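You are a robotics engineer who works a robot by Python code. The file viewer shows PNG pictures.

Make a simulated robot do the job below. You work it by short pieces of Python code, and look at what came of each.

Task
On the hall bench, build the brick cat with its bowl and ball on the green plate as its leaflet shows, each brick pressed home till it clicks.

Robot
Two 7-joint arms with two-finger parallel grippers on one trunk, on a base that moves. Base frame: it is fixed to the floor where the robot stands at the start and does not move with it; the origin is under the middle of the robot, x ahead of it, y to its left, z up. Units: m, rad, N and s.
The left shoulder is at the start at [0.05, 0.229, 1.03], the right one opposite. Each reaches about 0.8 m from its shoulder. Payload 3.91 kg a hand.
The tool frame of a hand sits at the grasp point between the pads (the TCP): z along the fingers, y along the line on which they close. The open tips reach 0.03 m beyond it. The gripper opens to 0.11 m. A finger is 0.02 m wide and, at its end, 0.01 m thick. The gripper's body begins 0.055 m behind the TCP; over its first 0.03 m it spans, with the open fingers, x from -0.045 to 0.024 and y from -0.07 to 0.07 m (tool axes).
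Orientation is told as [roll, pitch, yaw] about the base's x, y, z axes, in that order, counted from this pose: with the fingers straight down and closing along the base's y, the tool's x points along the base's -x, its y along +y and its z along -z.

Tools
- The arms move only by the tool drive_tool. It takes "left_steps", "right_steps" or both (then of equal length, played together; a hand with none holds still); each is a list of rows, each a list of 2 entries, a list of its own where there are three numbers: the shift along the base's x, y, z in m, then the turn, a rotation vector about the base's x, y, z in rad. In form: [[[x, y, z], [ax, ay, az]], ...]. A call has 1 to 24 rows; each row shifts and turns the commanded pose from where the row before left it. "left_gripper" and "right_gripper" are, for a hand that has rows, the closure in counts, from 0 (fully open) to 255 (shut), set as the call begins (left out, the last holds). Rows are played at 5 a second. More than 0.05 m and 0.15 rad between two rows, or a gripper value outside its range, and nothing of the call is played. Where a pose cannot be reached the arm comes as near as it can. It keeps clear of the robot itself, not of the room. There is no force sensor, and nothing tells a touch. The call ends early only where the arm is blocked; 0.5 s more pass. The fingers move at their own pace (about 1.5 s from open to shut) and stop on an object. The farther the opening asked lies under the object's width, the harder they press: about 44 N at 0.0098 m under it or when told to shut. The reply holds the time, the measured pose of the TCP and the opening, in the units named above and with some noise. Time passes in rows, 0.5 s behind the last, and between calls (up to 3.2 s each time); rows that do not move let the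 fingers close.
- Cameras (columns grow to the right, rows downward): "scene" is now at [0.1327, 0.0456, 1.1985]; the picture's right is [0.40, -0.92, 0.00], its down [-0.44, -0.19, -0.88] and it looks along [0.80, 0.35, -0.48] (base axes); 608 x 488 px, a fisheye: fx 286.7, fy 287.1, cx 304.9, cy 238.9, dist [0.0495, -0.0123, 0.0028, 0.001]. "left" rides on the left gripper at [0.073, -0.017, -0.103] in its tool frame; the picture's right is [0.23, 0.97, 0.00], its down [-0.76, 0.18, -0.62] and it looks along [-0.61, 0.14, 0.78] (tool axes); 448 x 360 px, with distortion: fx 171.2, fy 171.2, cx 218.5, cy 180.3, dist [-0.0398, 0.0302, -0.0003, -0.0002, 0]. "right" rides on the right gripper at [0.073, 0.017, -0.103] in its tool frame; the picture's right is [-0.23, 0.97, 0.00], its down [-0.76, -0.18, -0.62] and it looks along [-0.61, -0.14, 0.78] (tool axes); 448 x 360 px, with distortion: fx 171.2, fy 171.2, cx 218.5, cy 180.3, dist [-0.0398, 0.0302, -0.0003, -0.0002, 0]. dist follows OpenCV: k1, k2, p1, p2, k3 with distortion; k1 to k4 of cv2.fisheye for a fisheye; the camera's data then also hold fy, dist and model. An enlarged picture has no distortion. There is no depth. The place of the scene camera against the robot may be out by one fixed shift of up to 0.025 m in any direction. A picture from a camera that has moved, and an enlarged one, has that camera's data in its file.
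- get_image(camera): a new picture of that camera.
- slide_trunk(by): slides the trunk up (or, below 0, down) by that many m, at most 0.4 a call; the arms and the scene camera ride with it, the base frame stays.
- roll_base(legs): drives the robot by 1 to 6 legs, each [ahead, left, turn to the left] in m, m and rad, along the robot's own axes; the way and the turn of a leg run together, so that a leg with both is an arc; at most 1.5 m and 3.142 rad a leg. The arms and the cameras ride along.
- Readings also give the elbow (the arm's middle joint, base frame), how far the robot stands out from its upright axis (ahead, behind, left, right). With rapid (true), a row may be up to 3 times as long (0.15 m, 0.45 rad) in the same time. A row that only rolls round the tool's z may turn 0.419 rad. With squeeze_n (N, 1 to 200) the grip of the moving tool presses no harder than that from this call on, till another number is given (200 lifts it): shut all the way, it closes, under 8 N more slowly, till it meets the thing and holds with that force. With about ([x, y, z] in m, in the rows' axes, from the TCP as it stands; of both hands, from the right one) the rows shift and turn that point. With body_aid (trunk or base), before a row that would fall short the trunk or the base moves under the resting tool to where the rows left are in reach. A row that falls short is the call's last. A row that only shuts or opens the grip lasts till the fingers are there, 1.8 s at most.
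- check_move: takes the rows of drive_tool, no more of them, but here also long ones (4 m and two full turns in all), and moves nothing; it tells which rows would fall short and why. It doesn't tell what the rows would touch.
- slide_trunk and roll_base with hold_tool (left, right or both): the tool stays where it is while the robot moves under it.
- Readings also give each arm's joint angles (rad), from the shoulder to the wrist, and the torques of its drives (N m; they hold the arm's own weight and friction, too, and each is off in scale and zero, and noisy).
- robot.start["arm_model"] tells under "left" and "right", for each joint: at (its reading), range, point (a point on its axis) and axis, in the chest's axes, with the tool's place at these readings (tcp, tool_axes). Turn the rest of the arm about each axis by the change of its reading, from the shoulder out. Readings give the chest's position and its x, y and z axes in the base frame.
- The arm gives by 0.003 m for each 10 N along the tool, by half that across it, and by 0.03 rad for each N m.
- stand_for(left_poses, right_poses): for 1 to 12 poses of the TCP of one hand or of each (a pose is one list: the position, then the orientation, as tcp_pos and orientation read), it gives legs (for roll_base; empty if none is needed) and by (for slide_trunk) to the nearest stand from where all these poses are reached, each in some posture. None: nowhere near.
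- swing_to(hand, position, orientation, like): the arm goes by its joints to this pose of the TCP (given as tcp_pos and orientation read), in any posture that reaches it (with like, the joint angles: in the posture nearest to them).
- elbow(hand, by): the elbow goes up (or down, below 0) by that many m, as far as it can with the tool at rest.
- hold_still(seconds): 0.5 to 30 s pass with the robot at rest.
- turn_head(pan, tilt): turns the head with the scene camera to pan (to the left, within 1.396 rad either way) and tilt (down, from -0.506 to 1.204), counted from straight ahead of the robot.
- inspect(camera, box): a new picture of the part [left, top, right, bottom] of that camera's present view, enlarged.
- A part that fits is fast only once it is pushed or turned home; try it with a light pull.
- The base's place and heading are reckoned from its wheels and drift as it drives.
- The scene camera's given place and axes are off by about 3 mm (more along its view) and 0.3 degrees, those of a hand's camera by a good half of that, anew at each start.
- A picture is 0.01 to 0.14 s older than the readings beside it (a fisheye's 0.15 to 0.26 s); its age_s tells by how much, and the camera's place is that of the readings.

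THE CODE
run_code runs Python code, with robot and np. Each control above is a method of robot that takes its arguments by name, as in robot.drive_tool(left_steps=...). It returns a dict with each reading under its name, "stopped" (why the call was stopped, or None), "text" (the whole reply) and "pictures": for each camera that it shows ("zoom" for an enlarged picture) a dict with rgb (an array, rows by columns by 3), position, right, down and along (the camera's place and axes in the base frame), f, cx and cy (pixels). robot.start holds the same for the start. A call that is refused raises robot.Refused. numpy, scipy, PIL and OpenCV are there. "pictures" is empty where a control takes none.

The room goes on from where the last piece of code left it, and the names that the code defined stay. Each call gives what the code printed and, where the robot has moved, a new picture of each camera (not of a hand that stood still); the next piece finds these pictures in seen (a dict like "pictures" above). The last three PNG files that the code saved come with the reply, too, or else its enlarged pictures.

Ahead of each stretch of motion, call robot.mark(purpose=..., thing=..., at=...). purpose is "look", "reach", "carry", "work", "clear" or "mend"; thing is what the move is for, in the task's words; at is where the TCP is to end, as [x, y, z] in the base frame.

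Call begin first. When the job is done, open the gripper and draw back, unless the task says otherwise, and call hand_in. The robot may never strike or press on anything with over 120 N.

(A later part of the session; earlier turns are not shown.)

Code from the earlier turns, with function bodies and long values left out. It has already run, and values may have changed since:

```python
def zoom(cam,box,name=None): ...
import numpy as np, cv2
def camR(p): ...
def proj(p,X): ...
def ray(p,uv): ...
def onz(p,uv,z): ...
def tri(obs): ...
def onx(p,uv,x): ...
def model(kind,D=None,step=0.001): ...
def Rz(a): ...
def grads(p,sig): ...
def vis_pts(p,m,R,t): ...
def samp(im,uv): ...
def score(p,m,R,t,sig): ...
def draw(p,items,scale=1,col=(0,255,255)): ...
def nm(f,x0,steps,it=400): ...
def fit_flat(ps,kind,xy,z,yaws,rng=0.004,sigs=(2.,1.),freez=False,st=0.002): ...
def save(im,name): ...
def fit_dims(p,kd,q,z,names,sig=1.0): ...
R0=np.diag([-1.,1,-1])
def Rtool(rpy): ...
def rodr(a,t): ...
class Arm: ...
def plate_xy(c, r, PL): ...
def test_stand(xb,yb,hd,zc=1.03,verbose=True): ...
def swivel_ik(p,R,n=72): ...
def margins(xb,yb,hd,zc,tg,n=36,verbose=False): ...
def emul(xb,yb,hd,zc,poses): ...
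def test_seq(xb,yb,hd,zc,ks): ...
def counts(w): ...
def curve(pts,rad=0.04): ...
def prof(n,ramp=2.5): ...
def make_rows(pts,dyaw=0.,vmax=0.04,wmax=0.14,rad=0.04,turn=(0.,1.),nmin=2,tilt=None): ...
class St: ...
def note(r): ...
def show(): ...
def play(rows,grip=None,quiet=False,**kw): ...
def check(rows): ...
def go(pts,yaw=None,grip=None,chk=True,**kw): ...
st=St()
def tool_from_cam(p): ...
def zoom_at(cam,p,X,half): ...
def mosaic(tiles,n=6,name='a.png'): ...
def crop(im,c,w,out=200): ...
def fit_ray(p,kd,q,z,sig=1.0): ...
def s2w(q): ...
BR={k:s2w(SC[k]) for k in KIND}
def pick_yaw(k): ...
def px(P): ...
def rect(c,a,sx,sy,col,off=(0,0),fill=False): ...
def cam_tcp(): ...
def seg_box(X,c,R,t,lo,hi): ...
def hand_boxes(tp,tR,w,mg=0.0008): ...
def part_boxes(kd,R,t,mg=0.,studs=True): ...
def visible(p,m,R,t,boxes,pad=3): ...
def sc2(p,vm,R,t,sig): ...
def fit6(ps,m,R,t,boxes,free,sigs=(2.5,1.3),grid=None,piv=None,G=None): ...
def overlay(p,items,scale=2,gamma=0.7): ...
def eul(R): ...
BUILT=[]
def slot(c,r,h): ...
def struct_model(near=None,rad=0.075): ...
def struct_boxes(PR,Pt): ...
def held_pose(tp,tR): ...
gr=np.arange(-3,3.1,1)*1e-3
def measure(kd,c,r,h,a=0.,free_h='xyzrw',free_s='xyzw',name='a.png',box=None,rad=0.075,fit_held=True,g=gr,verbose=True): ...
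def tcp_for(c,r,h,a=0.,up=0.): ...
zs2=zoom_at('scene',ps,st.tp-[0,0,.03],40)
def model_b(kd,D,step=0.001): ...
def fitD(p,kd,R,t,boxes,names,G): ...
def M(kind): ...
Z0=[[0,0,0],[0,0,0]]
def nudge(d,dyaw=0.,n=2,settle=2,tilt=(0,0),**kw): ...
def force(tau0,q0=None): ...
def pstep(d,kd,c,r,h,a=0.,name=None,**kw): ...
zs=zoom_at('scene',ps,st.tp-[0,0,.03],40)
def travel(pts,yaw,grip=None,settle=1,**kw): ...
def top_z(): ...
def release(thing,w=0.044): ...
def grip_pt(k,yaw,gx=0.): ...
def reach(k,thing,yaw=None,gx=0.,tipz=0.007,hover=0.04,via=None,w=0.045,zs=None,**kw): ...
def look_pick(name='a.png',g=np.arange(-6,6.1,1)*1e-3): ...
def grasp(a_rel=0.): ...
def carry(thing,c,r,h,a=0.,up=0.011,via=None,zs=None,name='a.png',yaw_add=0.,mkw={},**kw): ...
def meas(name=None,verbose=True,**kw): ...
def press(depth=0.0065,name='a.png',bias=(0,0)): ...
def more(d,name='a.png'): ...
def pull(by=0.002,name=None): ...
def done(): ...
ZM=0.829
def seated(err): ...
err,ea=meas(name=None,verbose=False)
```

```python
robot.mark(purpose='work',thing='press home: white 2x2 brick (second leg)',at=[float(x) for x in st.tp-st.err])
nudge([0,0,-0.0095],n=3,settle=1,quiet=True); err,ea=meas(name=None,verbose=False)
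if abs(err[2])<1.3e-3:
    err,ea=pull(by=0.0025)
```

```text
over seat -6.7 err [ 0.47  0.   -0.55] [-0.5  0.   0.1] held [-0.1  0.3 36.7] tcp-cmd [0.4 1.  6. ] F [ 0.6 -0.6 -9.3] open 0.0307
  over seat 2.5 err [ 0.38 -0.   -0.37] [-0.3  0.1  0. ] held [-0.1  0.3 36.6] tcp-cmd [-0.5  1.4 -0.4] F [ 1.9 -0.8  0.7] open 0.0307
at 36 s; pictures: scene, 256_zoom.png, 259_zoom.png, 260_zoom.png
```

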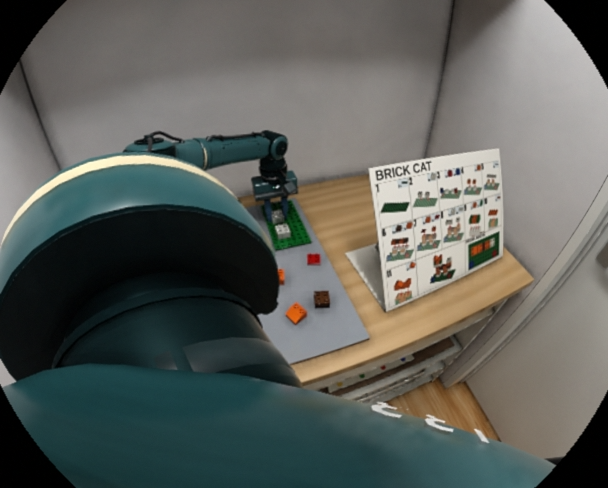

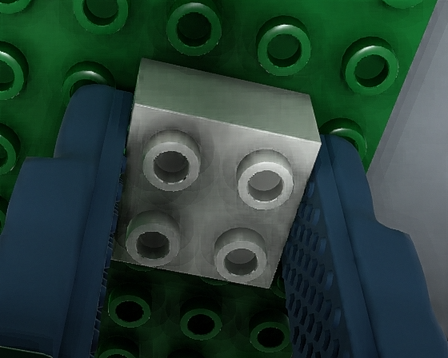

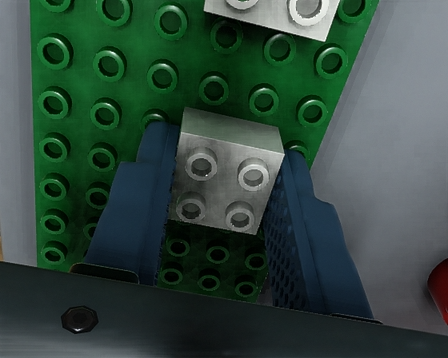

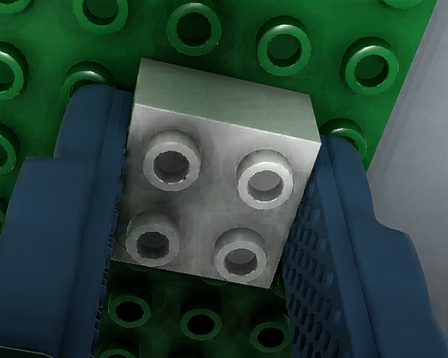

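```python
print(st.mPt,eul(st.mPR))
for l in st.log[-16:]: print(l['t'],l['cp'],((l['p']-l['cp'])*1e3).round(1),l['chest'],l['q'].round(3),l['tau'])
ps=robot.get_image(camera='scene')['pictures']['scene']; zs3=zoom('scene',[255,195,335,275])
sA=zs3
def fit_scene(z,free='xyw'):
    return fit6([z],struct_model(),st.PR,st.Pt+[0.0125,0.0005,0],struct_boxes(st.PR,st.Pt+[0.0125,0.0005,0]),free,sigs=(2,1),grid=dict(x=gr*2,y=gr*2))
for z in (zs2,zs,zs3):
    R,t,val,v=fit_scene(z); print(z['position'],t,eul(R),val, 'red plate',fit_flat(z,'p22',BR['RP'][:2]+[0.0125,0],ZM,[BR['RP'][2]+.01],rng=.006)[0])
save(cv2.resize(zs3['rgb'],None,fx=1.5,fy=1.5,interpolation=cv2.INTER_CUBIC),'a.png')
```

```text
[0.9153 0.136  0.8316] [0.     0.     1.3688]
19.8 [0.8675 0.1468 0.8834] [-0.2  1.4 -1.5] [0.2215 0.2969 1.1991] [ 0.457  1.506 -0.803  1.532  1.522 -1.218  1.271] [ 5.87 11.87  5.17  0.79 -0.07  0.1   0.05]
20.7 [0.868  0.1475 0.88  ] [-0.4  0.5 -0.7] [0.2214 0.2968 1.1991] [ 0.461  1.491 -0.801  1.513  1.517 -1.234  1.253] [ 6.15 12.28  5.29  0.74 -0.02 -0.02  0.03]
21.4 [0.8675 0.1474 0.8737] [1.3 0.8 0.8] [0.2212 0.2971 1.1991] [ 0.457  1.482 -0.805  1.506  1.506 -1.227  1.255] [ 5.27 10.19  4.43  1.66  0.36  0.2   0.07]
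21.9 [0.8675 0.1474 0.8707] [1.3 0.9 3.7] [0.22   0.2964 1.2011] [ 0.456  1.48  -0.805  1.503  1.51  -1.225  1.25 ] [ 4.6   9.54  3.78  0.72 -0.03  0.28  0.03]
22.6 [0.8675 0.1474 0.8667] [0.1 0.8 5.6] [0.2198 0.2965 1.201 ] [ 0.454  1.475 -0.806  1.497  1.506 -1.22   1.248] [ 3.69  7.95  2.91  0.04 -0.23  0.61 -0.02]
23.5 [0.8675 0.1474 0.8747] [-1.9  0.9 -0.9] [0.2212 0.2968 1.2007] [ 0.452  1.484 -0.805  1.51   1.511 -1.223  1.253] [ 7.03 12.36  5.63  0.59  0.02 -0.08 -0.04]
24.5 [0.8675 0.1474 0.8747] [-0.7  0.6 -2.1] [0.2212 0.2969 1.2008] [ 0.454  1.482 -0.803  1.504  1.511 -1.225  1.25 ] [ 6.1  12.37  5.29  0.79 -0.05  0.04  0.03]
26.9 [0.9949 0.3559 0.9058] [-0.7  1.2  0.8] [0.2212 0.2969 1.2008] [ 0.415  1.74  -1.168  1.019  2.159 -1.061  0.707] [ 2.44 15.3   3.37 -2.08 -0.11  0.06  0.06]
28.0 [0.9942 0.3565 0.8648] [-1.2 -0.3  0. ] [0.2213 0.2969 1.2008] [ 0.396  1.648 -1.203  0.948  2.175 -1.002  0.679] [ 2.69 16.18  2.88 -2.07 -0.04  0.05  0.06]
28.8 [0.9942 0.3565 0.8648] [-1.3 -0.2  0.3] [0.2212 0.2969 1.2008] [ 0.396  1.649 -1.204  0.949  2.175 -1.002  0.679] [ 3.18 15.9   3.06 -2.33 -0.01 -0.02  0.  ]
31.3 [0.9317 0.1491 0.8832] [ 0.2 -0.6 -0.8] [0.2212 0.2969 1.2008] [ 0.59   1.368 -0.789  1.19   1.487 -1.333  1.005] [ 6.8  12.35  4.88  1.04  0.05 -0.01  0.  ]
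32.8 [0.9309 0.1505 0.866 ] [0.7 0.4 9.3] [0.2187 0.2985 1.1998] [ 0.572  1.361 -0.794  1.185  1.482 -1.309  1.011] [ 3.09  7.32  1.49  0.3  -0.3   0.59  0.01]
33.5 [0.9316 0.1501 0.864 ] [ 0.1  0.7 11.3] [0.2169 0.2985 1.2003] [ 0.576  1.356 -0.792  1.178  1.48  -1.312  1.007] [ 2.71  6.39  1.12 -0.91 -0.57  1.14 -0.12]
34.5 [0.9316 0.1501 0.8748] [ 0.3  0.1 -0.4] [0.2214 0.2962 1.1999] [ 0.572  1.363 -0.791  1.185  1.489 -1.316  1.004] [ 6.89 12.63  5.13  1.13  0.04  0.06  0.05]
35.5 [0.9316 0.1501 0.8653] [-0.2  0.2  6.4] [0.2205 0.2972 1.2007] [ 0.567  1.354 -0.789  1.173  1.487 -1.306  0.998] [ 3.87  8.96  2.43  0.72 -0.09 -0.05  0.02]
36.3 [0.9316 0.1501 0.8745] [-0.8  0.8 -0.3] [0.221  0.2971 1.2002] [ 0.567  1.363 -0.787  1.189  1.489 -1.312  1.005] [ 7.74 12.04  5.3   0.54  0.02 -0.07 -0.06]
[0.3285 0.2425 1.3411] [0.9282 0.1341 0.8293] [0.     0.     1.9283] 0.47293598883434496 red plate [0.7765 0.0958 1.2962]
[0.3284 0.2425 1.341 ] [0.928  0.1342 0.8293] [0.     0.     1.9107] 0.44593234510426205 red plate [0.7767 0.0959 1.2977]
[0.3282 0.2426 1.341 ] [0.9282 0.1347 0.8293] [0.     0.     1.9436] 0.598239925515512 red plate [0.7768 0.0958 1.2968]
at 36 s; pictures: a.png
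```

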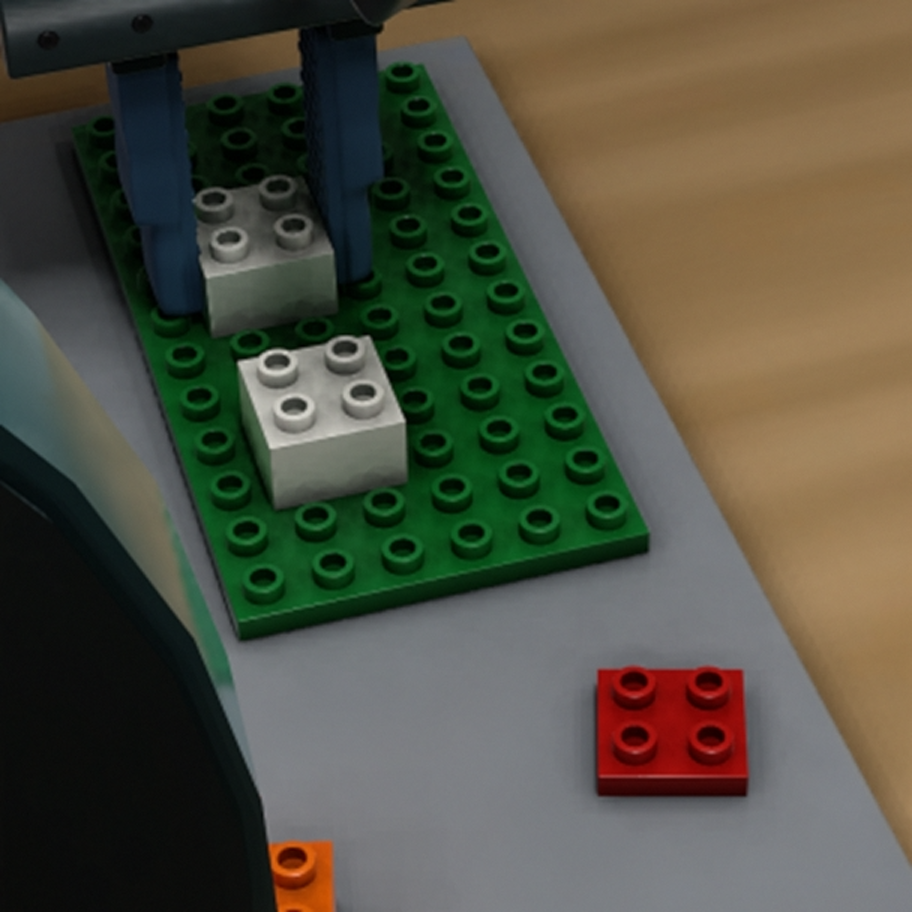

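```python
r=robot.hold_still(seconds=0.5); note(r); show()
err,ea=meas(name=None,verbose=False); print(st.mPt)
zs4=zoom('scene',[255,195,335,275]); print(zs4['age_s'])
R,t,val,v=fit_scene(zs4); print(t,eul(R),val)
R,t,val,v=fit_scene(zs4,'xywpr'); print(t,eul(R),val)
save(np.hstack([zs3['rgb'][:500,40:520],zs4['rgb'][:500,40:520]]),'a.png')
```

```text
t 36.8 cmd [0.9316 0.1501 0.8745] 1.49 | meas-cmd mm [-0.4  0.7 -0.2] rpy [-0.11  0.17  1.49] open 30.7 q [ 0.57  1.36 -0.79  1.19  1.49 -1.31  1.  ] stop None
  over seat 2.5 err [ 0.4  -0.01 -0.43] [-0.3  0.1  0.1] held [-0.1  0.3 36.6] tcp-cmd [-0.2  1.3 -0.3] F [ 1.2 -1.4 -0.2] open 0.0307
[0.9156 0.1359 0.8316]
0.243
[0.9306 0.1344 0.8293] [0.     0.     1.9659] 0.5816035453783797
[0.9307 0.1344 0.8293] [ 0.1224 -0.1257  2.0091] 0.5870449991378273
at 37 s; pictures: scene, a.png
```

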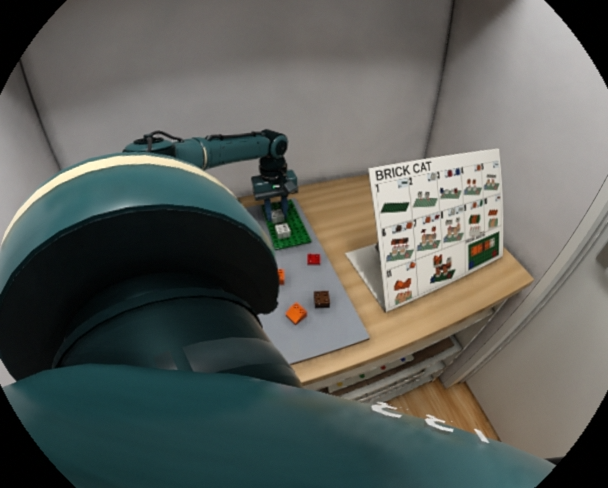

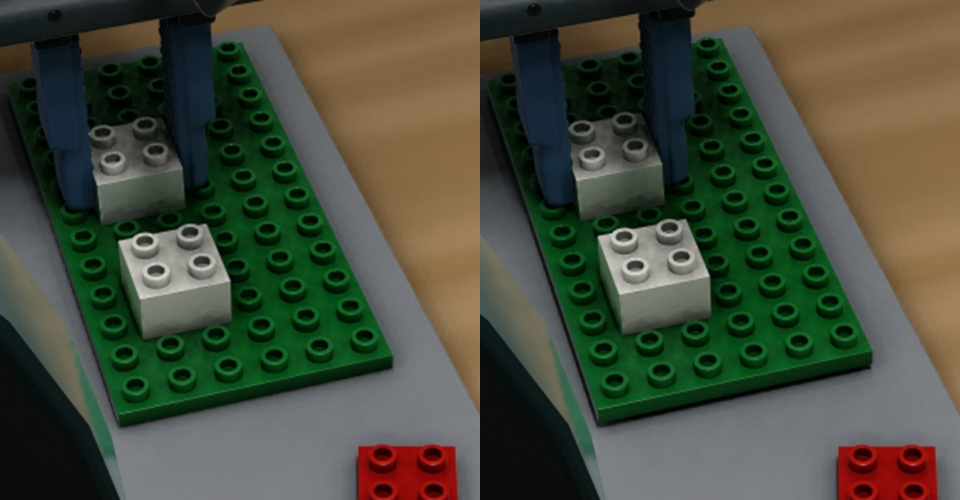

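```python
lib10=r'''
def touch(level=0.0024,name=None,bias=(0.,0.)):
    j=st.job; e=st.err.copy(); j['z0']=st.cp[2]-e[2]; j['tau0']=st.tau.copy()
    assert np.hypot(e[0],e[1])<0.005 and 0.005<e[2]<0.02,'hover error'
    robot.mark(purpose='work',thing='set on its studs and press home: '+j['thing'],at=[float(x) for x in st.tp-e])
    dz1=e[2]-0.0065; rest=0.0065-level
    rows=[[[float(bias[0]-e[0]),float(bias[1]-e[1]),float(-dz1*.5)],[0,0,float(-st.ea[2])]],[[0,0,float(-dz1*.5)],[0,0,0]]]+[[[0,0,-rest/2],[0,0,0]]]*2+[Z0]
    play(rows,quiet=True)
    return meas(name=name,verbose=False)
def along(err):  # height over the seat, with the depth error along the camera ray taken out (valid when centred)
    return err[2]+err[0]*1.6
def push(depth=0.0065,name=None,lat=(0,0)):
    j=st.job; d=j['z0']-depth-st.cp[2]
    nudge([lat[0],lat[1],d],n=max(2,int(np.ceil(-d/0.0035))),settle=1,quiet=True); return meas(name=name,verbose=False)
def pull(by=0.0016,name=None):
    j=st.job; slip=j.get('slip',0.); j['by']=by
    robot.mark(purpose='work',thing='try with a light pull: '+j['thing'],at=[float(x) for x in st.tp])
    nudge([0,0,j['z0']-slip+by-st.cp[2]],n=2,settle=1,quiet=True); r=meas(name=name,verbose=False); print('  plate z %.4f'%st.mPt[2]); return r
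def release(thing,w=0.044,down=None):
    j=st.job; down=j.get('by',0.) if down is None else down
    robot.mark(purpose='clear',thing=thing,at=[float(x) for x in st.cp+[0,0,.03]])
    if down: play([[[0,0,-float(down)],[0,0,0]]],quiet=True)
    play([Z0],grip=counts(w),quiet=True)
def done():
    j=st.job; BUILT.append((j['k'],j['kd'],j['c'],j['r'],j['h'],j['a']))
    sl=slot(j['c'],j['r'],j['h']); T=st.mPt+st.mPR@sl; yaw=np.radians(eul(st.mPR)[2]*.5+eul(st.PR)[2]*.5)
    R=Rz(yaw); Pt=T-R@sl; st.Pt=np.r_[st.Pt[:2]*.4+Pt[:2]*.6,st.Pt[2]]; st.PR=R; print('plate',st.Pt,'%.2f'%np.degrees(yaw))
'''
open('lib10.py','w').write(lib10); exec(lib10)
st.Pt[2]=0.829; done()
release('white 2x2 brick (second leg)',down=0.0026)
reach('RD','red round brick (ball)')
```

```text
plate [0.916  0.1351 0.829 ] 1.40
t 40.1 cmd [0.9665 0.2725 0.9058] -39.64 | meas-cmd mm [ 0.6 -0.1 -1. ] rpy [ -0.06   0.4  -39.48] open 44.7 q [ 0.4   1.68 -0.95  1.19  1.9  -1.12  0.  ] stop None
RD shift mm [-1.6  1.2] deg 0.1 s 0.75 free z [ 0.1 -0.1 -0.3] | d [ -0.8   2.2 -40.1] dyaw -0.13 tcp-cmd [-0.7 -0.1  0.3] rp [-0.11  0.34]
at 40 s; pictures: scene, left, a.png
```

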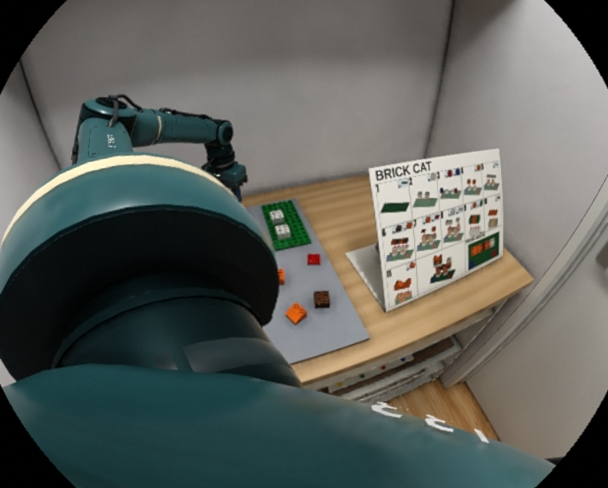

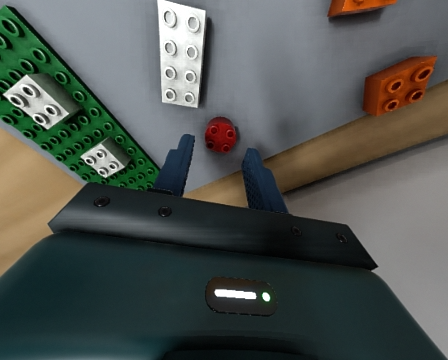

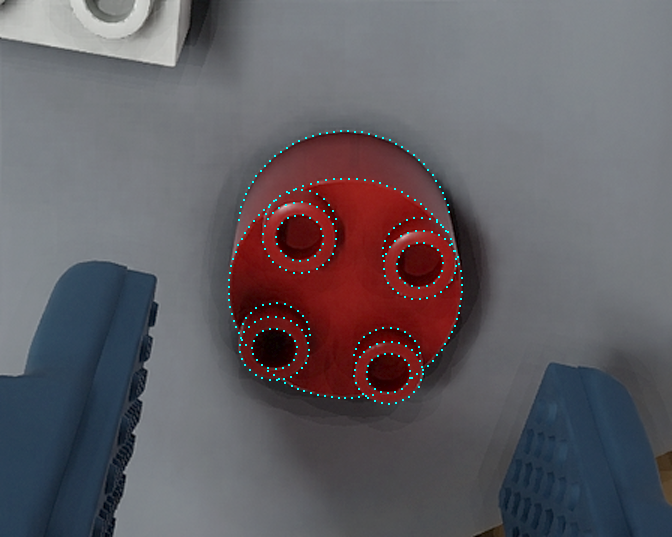

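```python
grasp()
st.hR=R0@Rz(np.radians(eul(R0@st.hR)[2]))
st.fix=np.radians([0.1,-0.2])
carry('red round brick (ball) to the plate',9.5,4.5,.0064)
```

```text
t 42.0 cmd [0.9657 0.2747 0.8657] -39.77 | meas-cmd mm [ 0.5  0.3 -0.5] rpy [  0.     0.34 -39.94] open 30.1 q [ 0.37  1.61 -0.98  1.13  1.89 -1.06 -0.02] stop None
 held [-0.31  0.3  37.46] [-0.07 -0.32  0.33] s 0.66 mat z 0.8286
t 44.5 cmd [0.9802 0.1034 0.8837] 1.06 | meas-cmd mm [-1.   2.4 -1.2] rpy [0.34 0.06 1.26] open 30.1 q [ 0.92  1.08 -0.81  0.7   1.25 -1.46  0.77] stop None
tcp [0.9802 0.1066 0.8842] -cmd [-0.1   3.17  0.53] rpy [ 0.41 -0.05  1.36]
 held mm [ 0.14  0.3  36.91] rot [-0.    0.    0.12] s 0.73 | struct shift [-0.69  1.29  1.09] [0.01] s 0.76
 ERR (plate axes) mm [ 0.01  1.13 10.79] deg [ 0.41 -0.05  0.07]
at 45 s; pictures: scene, left, a.png
```

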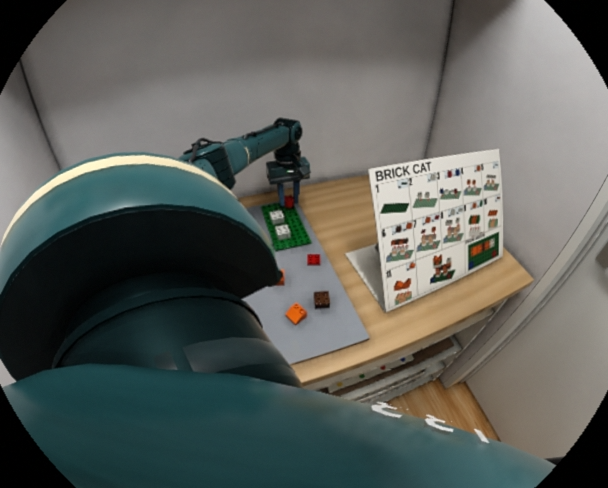

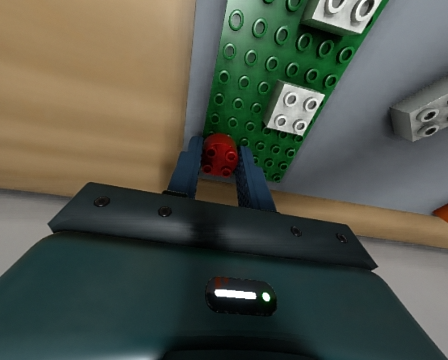

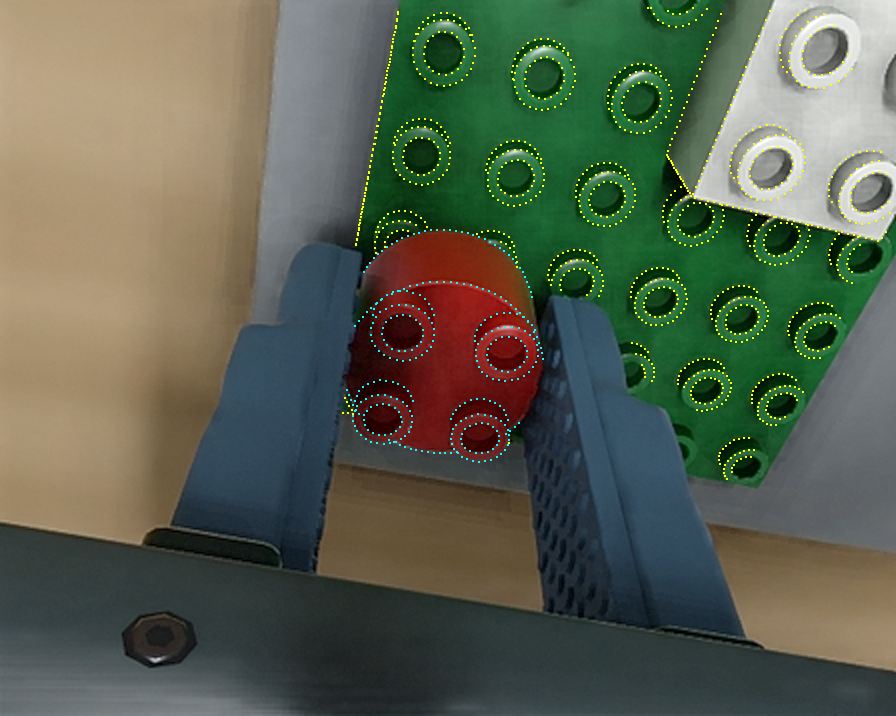

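```python
def entered(err): return along(err)<0.0037 and abs(err[1])<0.00035 and abs(err[0])<0.0008 and err[2]<0.0039
def home(err): return abs(along(err))<0.0009 and abs(err[1])<0.0005 and abs(err[0])<0.0009
def seat(depth=0.0065,**kw):
    err,ea=touch(**kw)
    if not entered(err): print('NOT ENTERED'); return False
    err,ea=push(depth)
    if not home(err): print('NOT HOME'); return False
    err,ea=pull(name='a.png')
    print('HOLDS' if home(err) else 'CAME OFF'); return home(err)
seat()
```

```text
over seat 2.4 err [ 0.06 -0.08  3.38] [ 0.2 -0.1  0.2] held [ 0.2  0.3 36.8] tcp-cmd [0.1 1.5 0.6] F [ 0.1 -0.2 -1.4] open 0.0301
  over seat -6.5 err [ 0.44 -0.05 -0.33] [ 0.2 -0.1  0.5] held [-0.2  0.4 37.4] tcp-cmd [0.1 1.1 5. ] F [ 0.7 -1.1 -9.8] open 0.0301
  over seat 1.6 err [ 0.39 -0.02 -0.27] [ 0.4 -0.1  0.1] held [-0.1  0.3 37.3] tcp-cmd [0.3 1.6 0.4] F [-1.2  1.1  1. ] open 0.0301
  plate z 0.8316
HOLDS
at 47 s; pictures: scene, left, a.png
```

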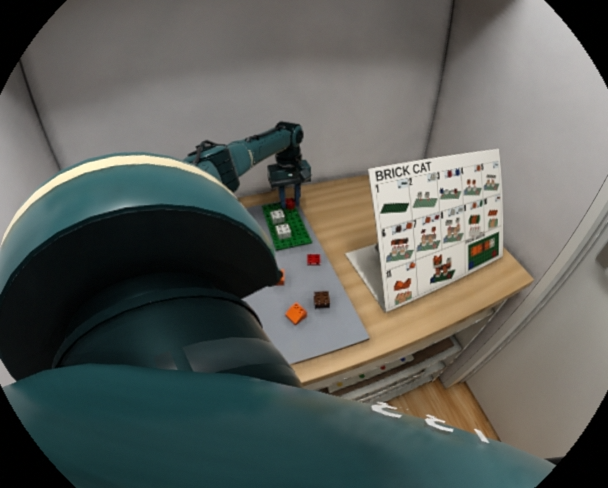

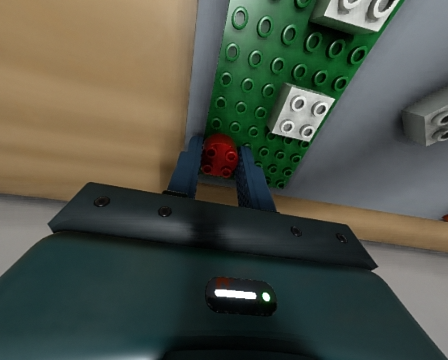

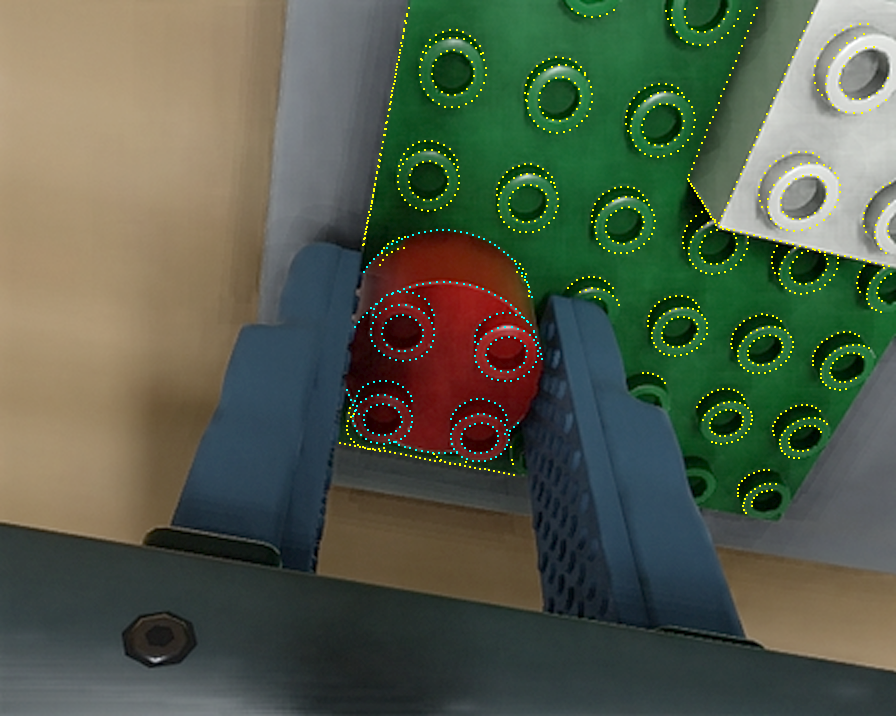

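```python
done(); release('red round brick (ball)')
reach('BL','blue round brick (bowl)')
print(st.r['left_elbow'])
```

```text
plate [0.9157 0.1356 0.829 ] 1.40
t 52.2 cmd [0.7319 0.537  0.9058] -18.50 | meas-cmd mm [-1.8  0.9 -1.1] rpy [  0.     0.23 -18.33] open 43.9 q [ 0.78  2.48 -2.08  2.    2.04 -0.48 -0.04] stop None
BL shift mm [-0.9 -0.2] deg 0.3 s 0.72 free z [ 0.7 -0.  -1.6] | d [ -0.6  -0.8 -39.1] dyaw 0.10 tcp-cmd [-0.1  1.6 -0.7] rp [0.1  0.21]
[0.5875, 0.5584, 1.3583]
at 52 s; pictures: scene, left, a.png
```

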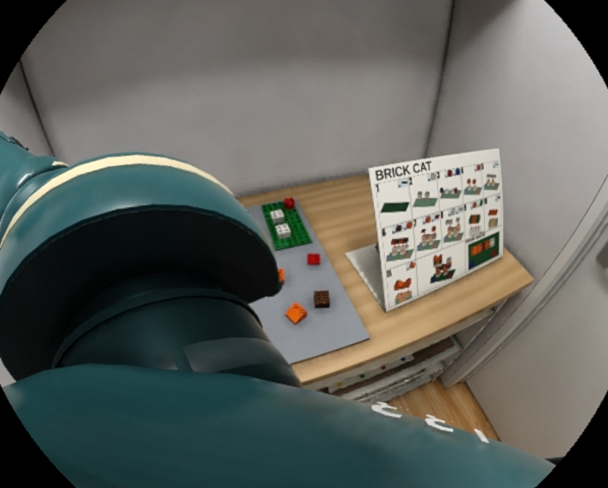

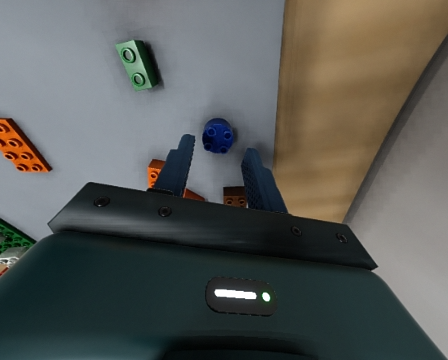

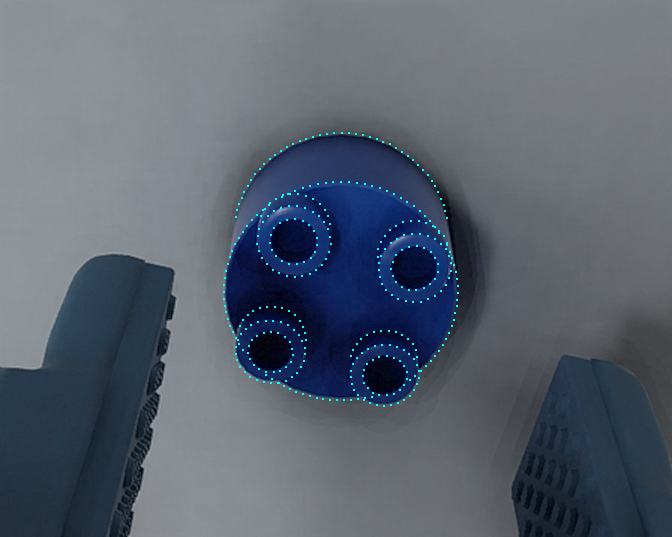

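```python
def grasp2():
    grasp(); st.hR=R0@Rz(np.radians(eul(R0@st.hR)[2]))
grasp2()
st.off=np.array([-0.0003,0.0012,0.])
carry('blue round brick (bowl) to the plate',0.5,4.5,.0064)
```

```text
t 53.7 cmd [0.7313 0.5363 0.8667] -18.40 | meas-cmd mm [ 0.4  0.3 -0.1] rpy [  0.     0.23 -18.33] open 30.0 q [ 0.82  2.36 -2.17  1.95  1.99 -0.38  0.02] stop None
 held [-0.26  0.35 38.79] [-0.11 -0.33  0.18] s 0.64 mat z 0.8280
t 57.3 cmd [0.8366 0.1001 0.8852] 1.21 | meas-cmd mm [-0.5 -0.1  0.4] rpy [0.17 0.   1.03] open 30.0 q [ 0.26  1.24 -0.34  1.55  1.25 -1.51  1.33] stop None
tcp [0.8366 0.1031 0.8858] -cmd [0.07 2.98 0.65] rpy [ 0.2  -0.15  1.06]
 held mm [ 0.22  0.36 38.13] rot [-0.   -0.   -0.21] s 0.69 | struct shift [ 0.28 -0.22  0.92] [-0.02] s 0.67
 ERR (plate axes) mm [-0.23  2.15 11.4 ] deg [ 0.2  -0.15 -0.53]
at 57 s; pictures: scene, left, a.png
```

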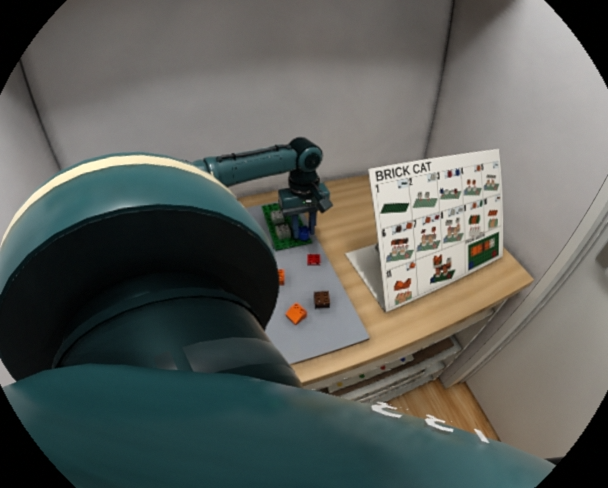

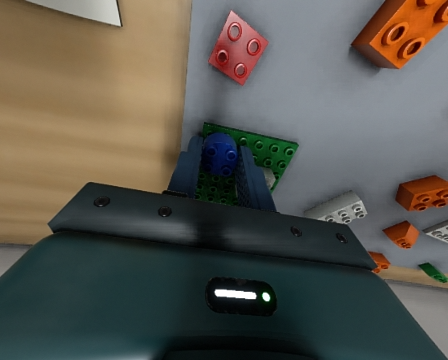

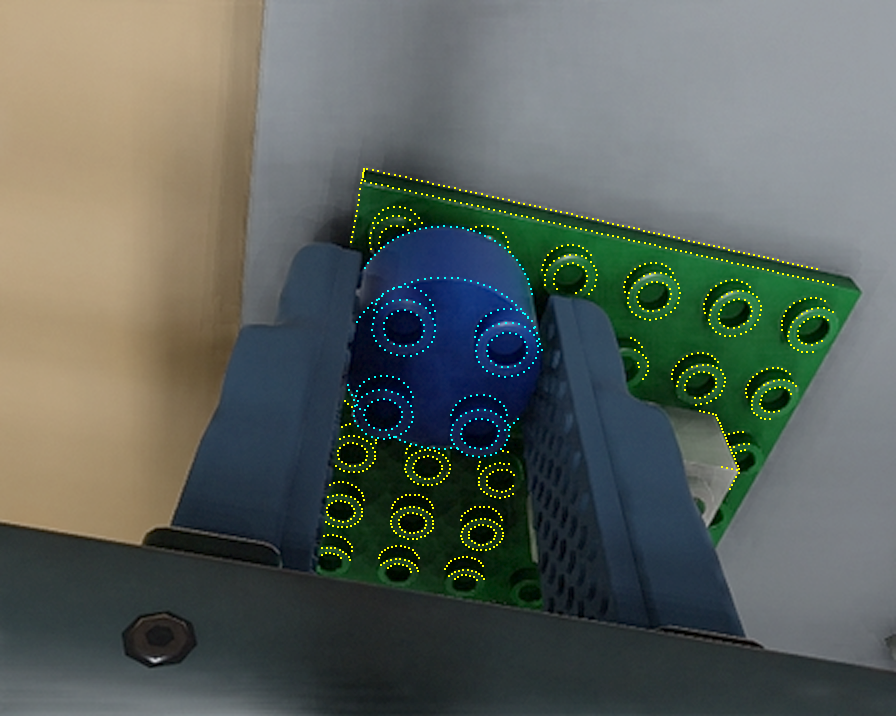

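```python
seat()
```

```text
over seat 2.4 err [ 0.24 -0.01  3.43] [ 0.2 -0.1  0.5] held [ 0.3  0.3 38. ] tcp-cmd [-0.1  2.   0.1] F [ 0.8 -1.  -1. ] open 0.03
NOT ENTERED
at 58 s; pictures: scene, left, 319_zoom.png, 320_zoom.png
```

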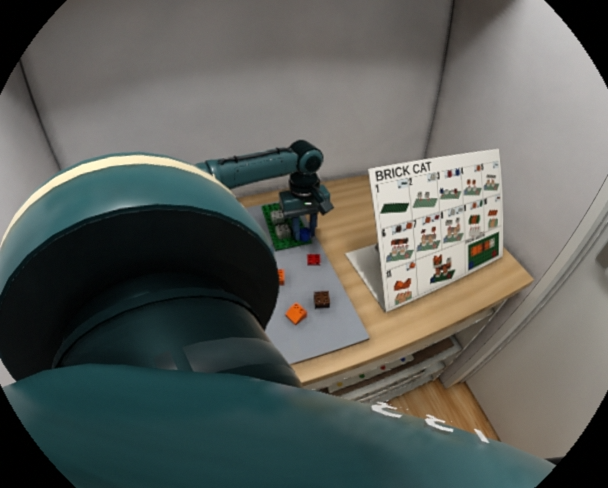

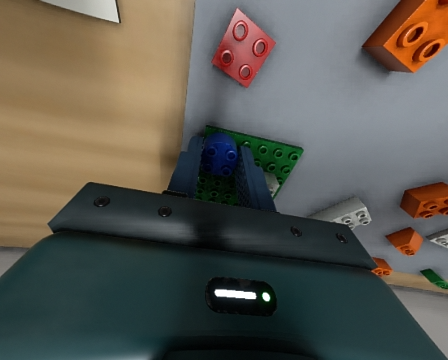

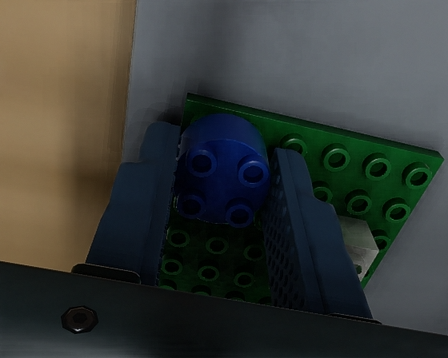

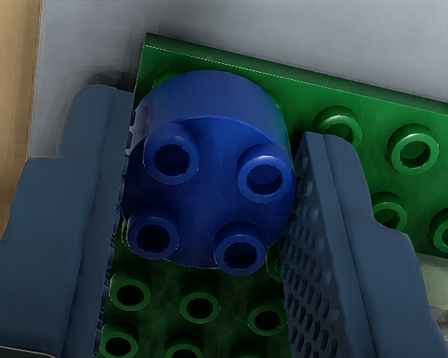

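```python
def finish(depth=0.0065,lat=(0,0)):
    err,ea=push(depth,lat=lat)
    if not home(err): print('NOT HOME'); return False
    err,ea=pull(name='a.png')
    print('HOLDS' if home(err) else 'CAME OFF'); return home(err)
finish()
```

```text
over seat -6.5 err [ 0.44 -0.01 -0.52] [ 0.2 -0.2  0.4] held [ 0.1  0.3 38.3] tcp-cmd [-0.7  1.6  5.8] F [  3.   -4.2 -12.3] open 0.03
  over seat 1.6 err [ 0.36 -0.06 -0.25] [0.3 0.  0.5] held [ 0.2  0.4 38.2] tcp-cmd [-0.3  0.8 -0.9] F [ 1.2 -0.9  0.5] open 0.03
  plate z 0.8302
HOLDS
at 60 s; pictures: scene, a.png
```

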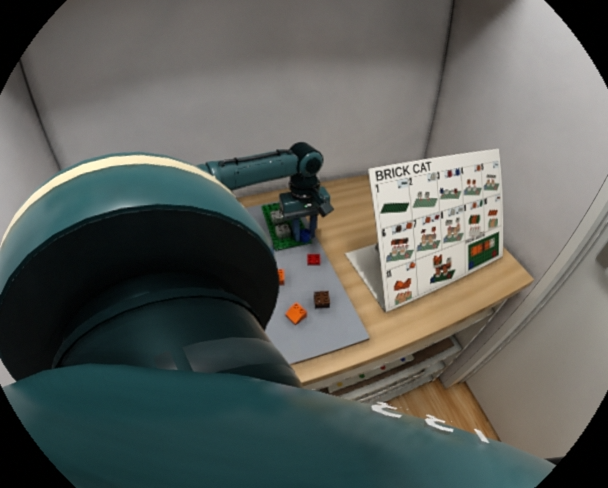

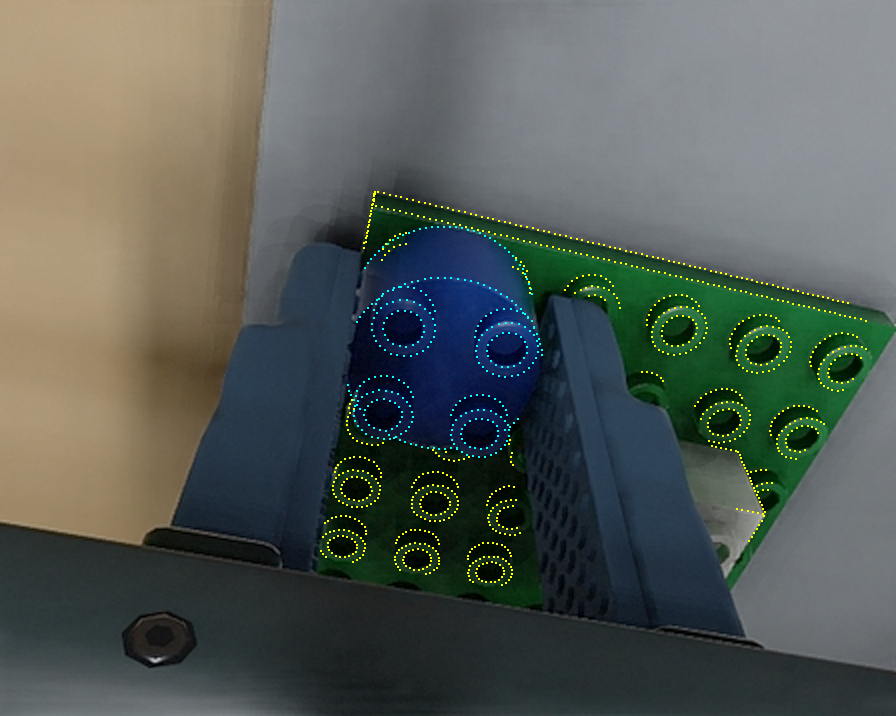

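```python
def entered(err): return along(err)<0.004 and abs(err[1])<0.0004 and -0.0003<err[0]<0.0009 and err[2]<0.0039
done(); release('blue round brick (bowl)')
reach('O6','orange 2x2 brick (first leg)')
```

```text
plate [0.915  0.1342 0.829 ] 1.30
t 63.6 cmd [0.7285 0.1949 0.906 ] -12.22 | meas-cmd mm [-0.8  3.1 -0.7] rpy [  0.06  -0.11 -11.92] open 43.9 q [ 0.02  1.95 -0.69  2.17  1.55 -0.82  1.48] stop None
O6 shift mm [ 0.9 -0.8] deg -0.3 s 0.80 free z [ 0.3 -0.  -0.7] | d [ -0.3  -1.7 -39.9] dyaw -0.45 tcp-cmd [ 0.8  2.2 -0.1] rp [ 0.09 -0.19]
at 64 s; pictures: scene, left, a.png
```

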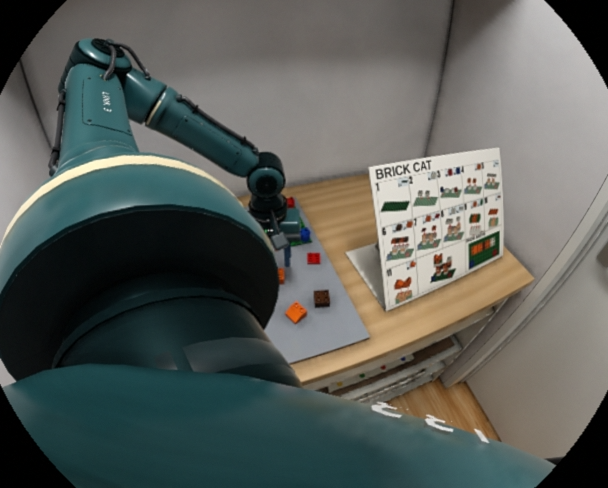

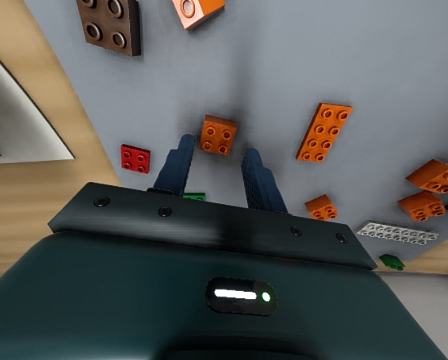

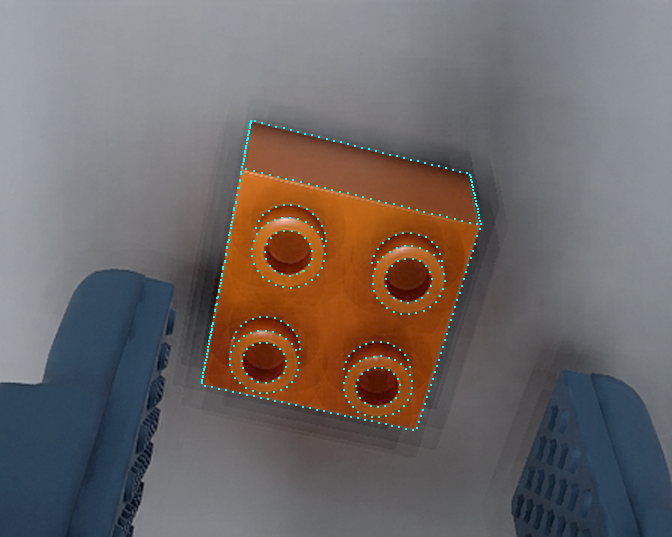

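```python
st.off=np.array([0.0,0.0018,0.])
grasp2()
carry('orange 2x2 brick onto the first leg',2.5,1.5,.0256)
```

```text
t 65.1 cmd [0.7282 0.1931 0.8661] -12.68 | meas-cmd mm [-0.6  0.9 -0.7] rpy [  0.    -0.11 -12.49] open 30.4 q [-0.05  1.82 -0.66  2.11  1.41 -0.84  1.52] stop None
 held [ 0.09  0.34 37.79] [-0.13  0.27  0.04] s 0.72 mat z 0.8285
t 67.3 cmd [0.8668 0.147  0.9034] 1.27 | meas-cmd mm [-1.6  2.7 -1.6] rpy [0.06 0.   0.97] open 30.4 q [-0.06  1.44 -0.14  1.55  1.44 -1.37  1.24] stop None
tcp [0.867  0.1495 0.9023] -cmd [ 0.18  2.51 -1.08] rpy [-0.06  0.05  1.12]
 held mm [ 0.1   0.36 37.68] rot [ 0.    0.   -0.03] s 0.75 | struct shift [ 0.72  0.04 -0.78] [0.18] s 0.69
 ERR (plate axes) mm [-0.57  0.66 10.81] deg [-0.06  0.05 -0.39]
at 67 s; pictures: scene, left, a.png
```

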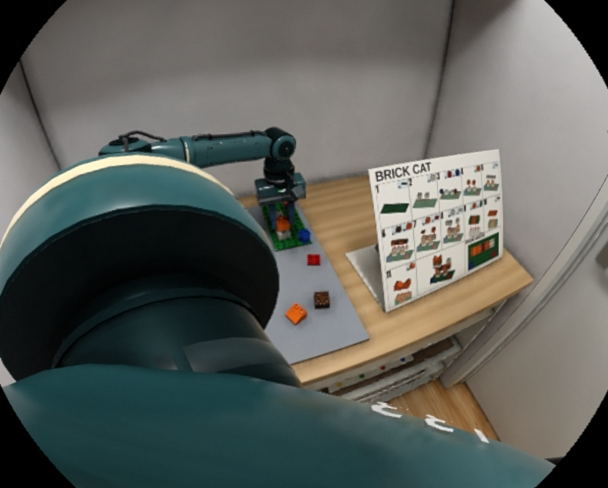

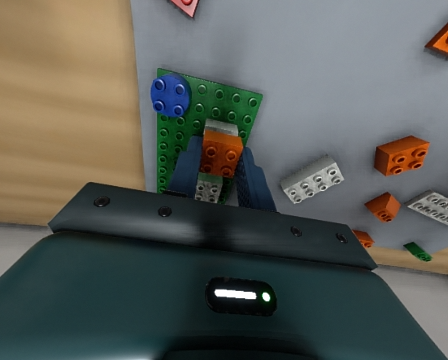

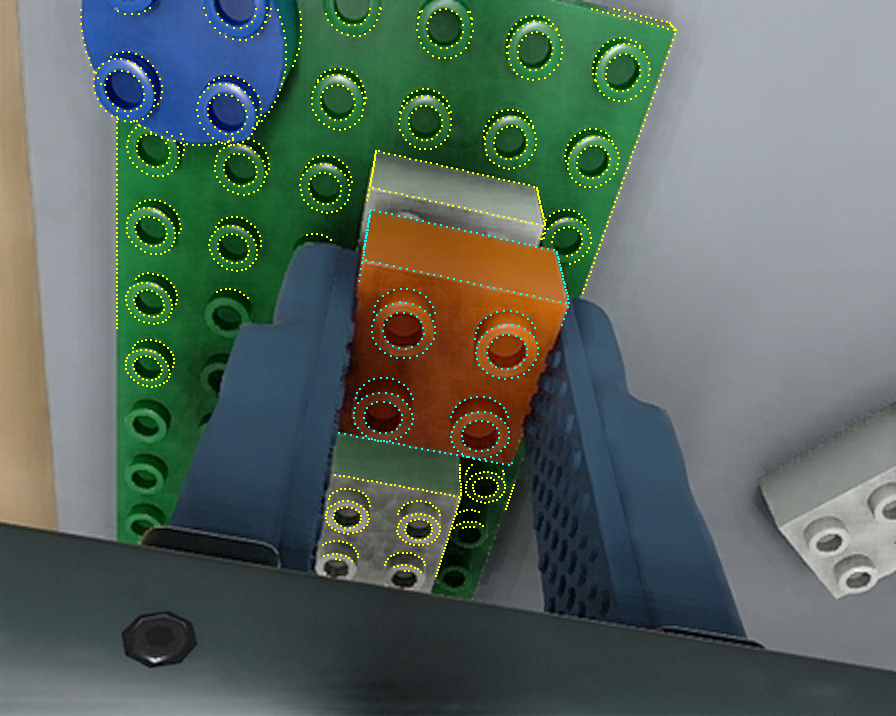

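```python
seat(bias=(0.0002,0))
```

```text
over seat 2.4 err [ 0.07 -0.14  3.66] [-0.   0.1  0. ] held [ 0.2  0.3 37.4] tcp-cmd [ 0.3  2.2 -0.1] F [-0.  -1.2 -0.8] open 0.0304
  over seat -6.5 err [ 0.22 -0.06 -0.33] [ 0.  -0.2  0. ] held [ 0.2  0.3 37.5] tcp-cmd [0.9 1.4 5.5] F [  0.2  -3.7 -11.6] open 0.0304
  over seat 1.6 err [ 0.22 -0.07 -0.09] [0.  0.1 0.1] held [ 0.2  0.3 37.5] tcp-cmd [-1.1  2.8 -0.6] F [ 1.3 -0.4  0.1] open 0.0304
  plate z 0.8309
HOLDS
at 70 s; pictures: scene, left, a.png
```

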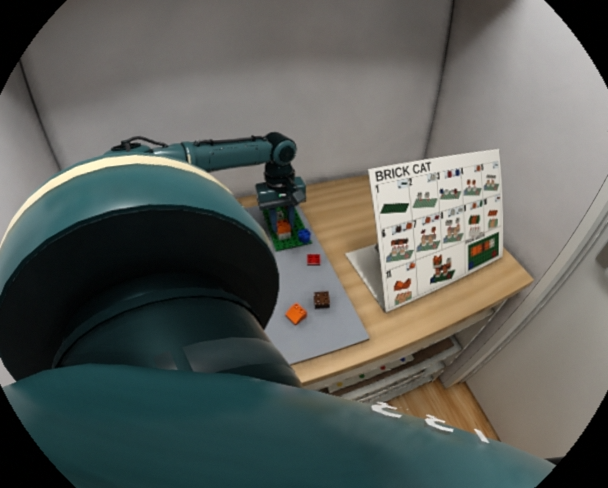

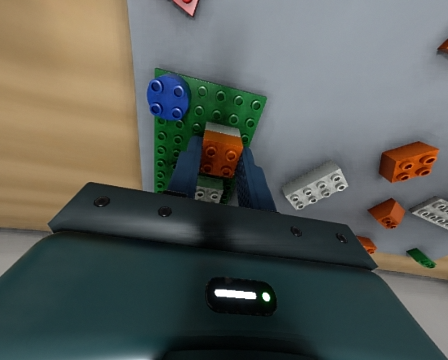

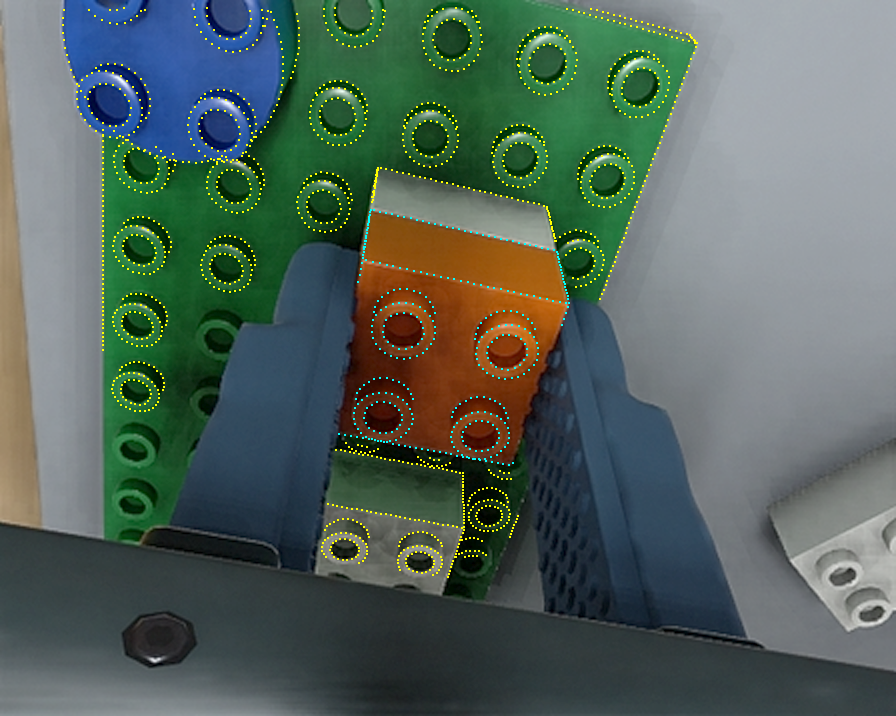

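```python
def fetch(k,thing,**kw):
    reach(k,thing,**kw); j=st.job
    assert j['val']>0.55 and np.hypot(*j['d'][:2])<0.006,'pick measure'
    grasp2()
done(); release('orange 2x2 brick (first leg)')
fetch('O5','orange 2x2 brick (second leg)')
carry('orange 2x2 brick onto the second leg',6.5,1.5,.0256)
```

```text
plate [0.9148 0.1353 0.829 ] 1.41
t 73.4 cmd [0.8413 0.3493 0.906 ] 39.45 | meas-cmd mm [ 0.6  0.7 -1.1] rpy [ 0.06  0.34 39.53] open 44.6 q [ 0.22  2.12 -1.29  1.83  2.18 -0.56  1.38] stop None
O5 shift mm [-1.1 -1.5] deg 0.0 s 0.81 free z [ 0.3  0.4 -1.4] | d [ -1.8  -1.1 -38.7] dyaw 0.01 tcp-cmd [ 0.7  1.3 -1.3] rp [-0.04  0.18]
t 75.0 cmd [0.8395 0.3482 0.8673] 39.46 | meas-cmd mm [ 0.8  1.5 -0.8] rpy [ 0.    0.11 39.36] open 30.5 q [ 0.17  2.02 -1.29  1.79  2.12 -0.49  1.43] stop None
 held [ 0.03  0.34 38.33] [-0.07 -0.08 -0.26] s 0.79 mat z 0.8286
t 77.7 cmd [0.9305 0.1495 0.9039] 1.67 | meas-cmd mm [ 1.1  2.6 -1. ] rpy [0.   0.06 1.95] open 30.5 q [ 0.31  1.31 -0.33  1.24  1.34 -1.48  1.01] stop None
tcp [0.9313 0.1524 0.9043] -cmd [0.82 2.92 0.37] rpy [-0.07 -0.02  2.02]
 held mm [ 0.08  0.39 38.34] rot [ 0.   -0.   -0.36] s 0.77 | struct shift [ 0.97 -1.01  0.43] [0.09] s 0.71
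 ERR (plate axes) mm [-0.13  2.14 10.94] deg [-0.07 -0.02  0.16]
at 78 s; pictures: scene, left, a.png
```

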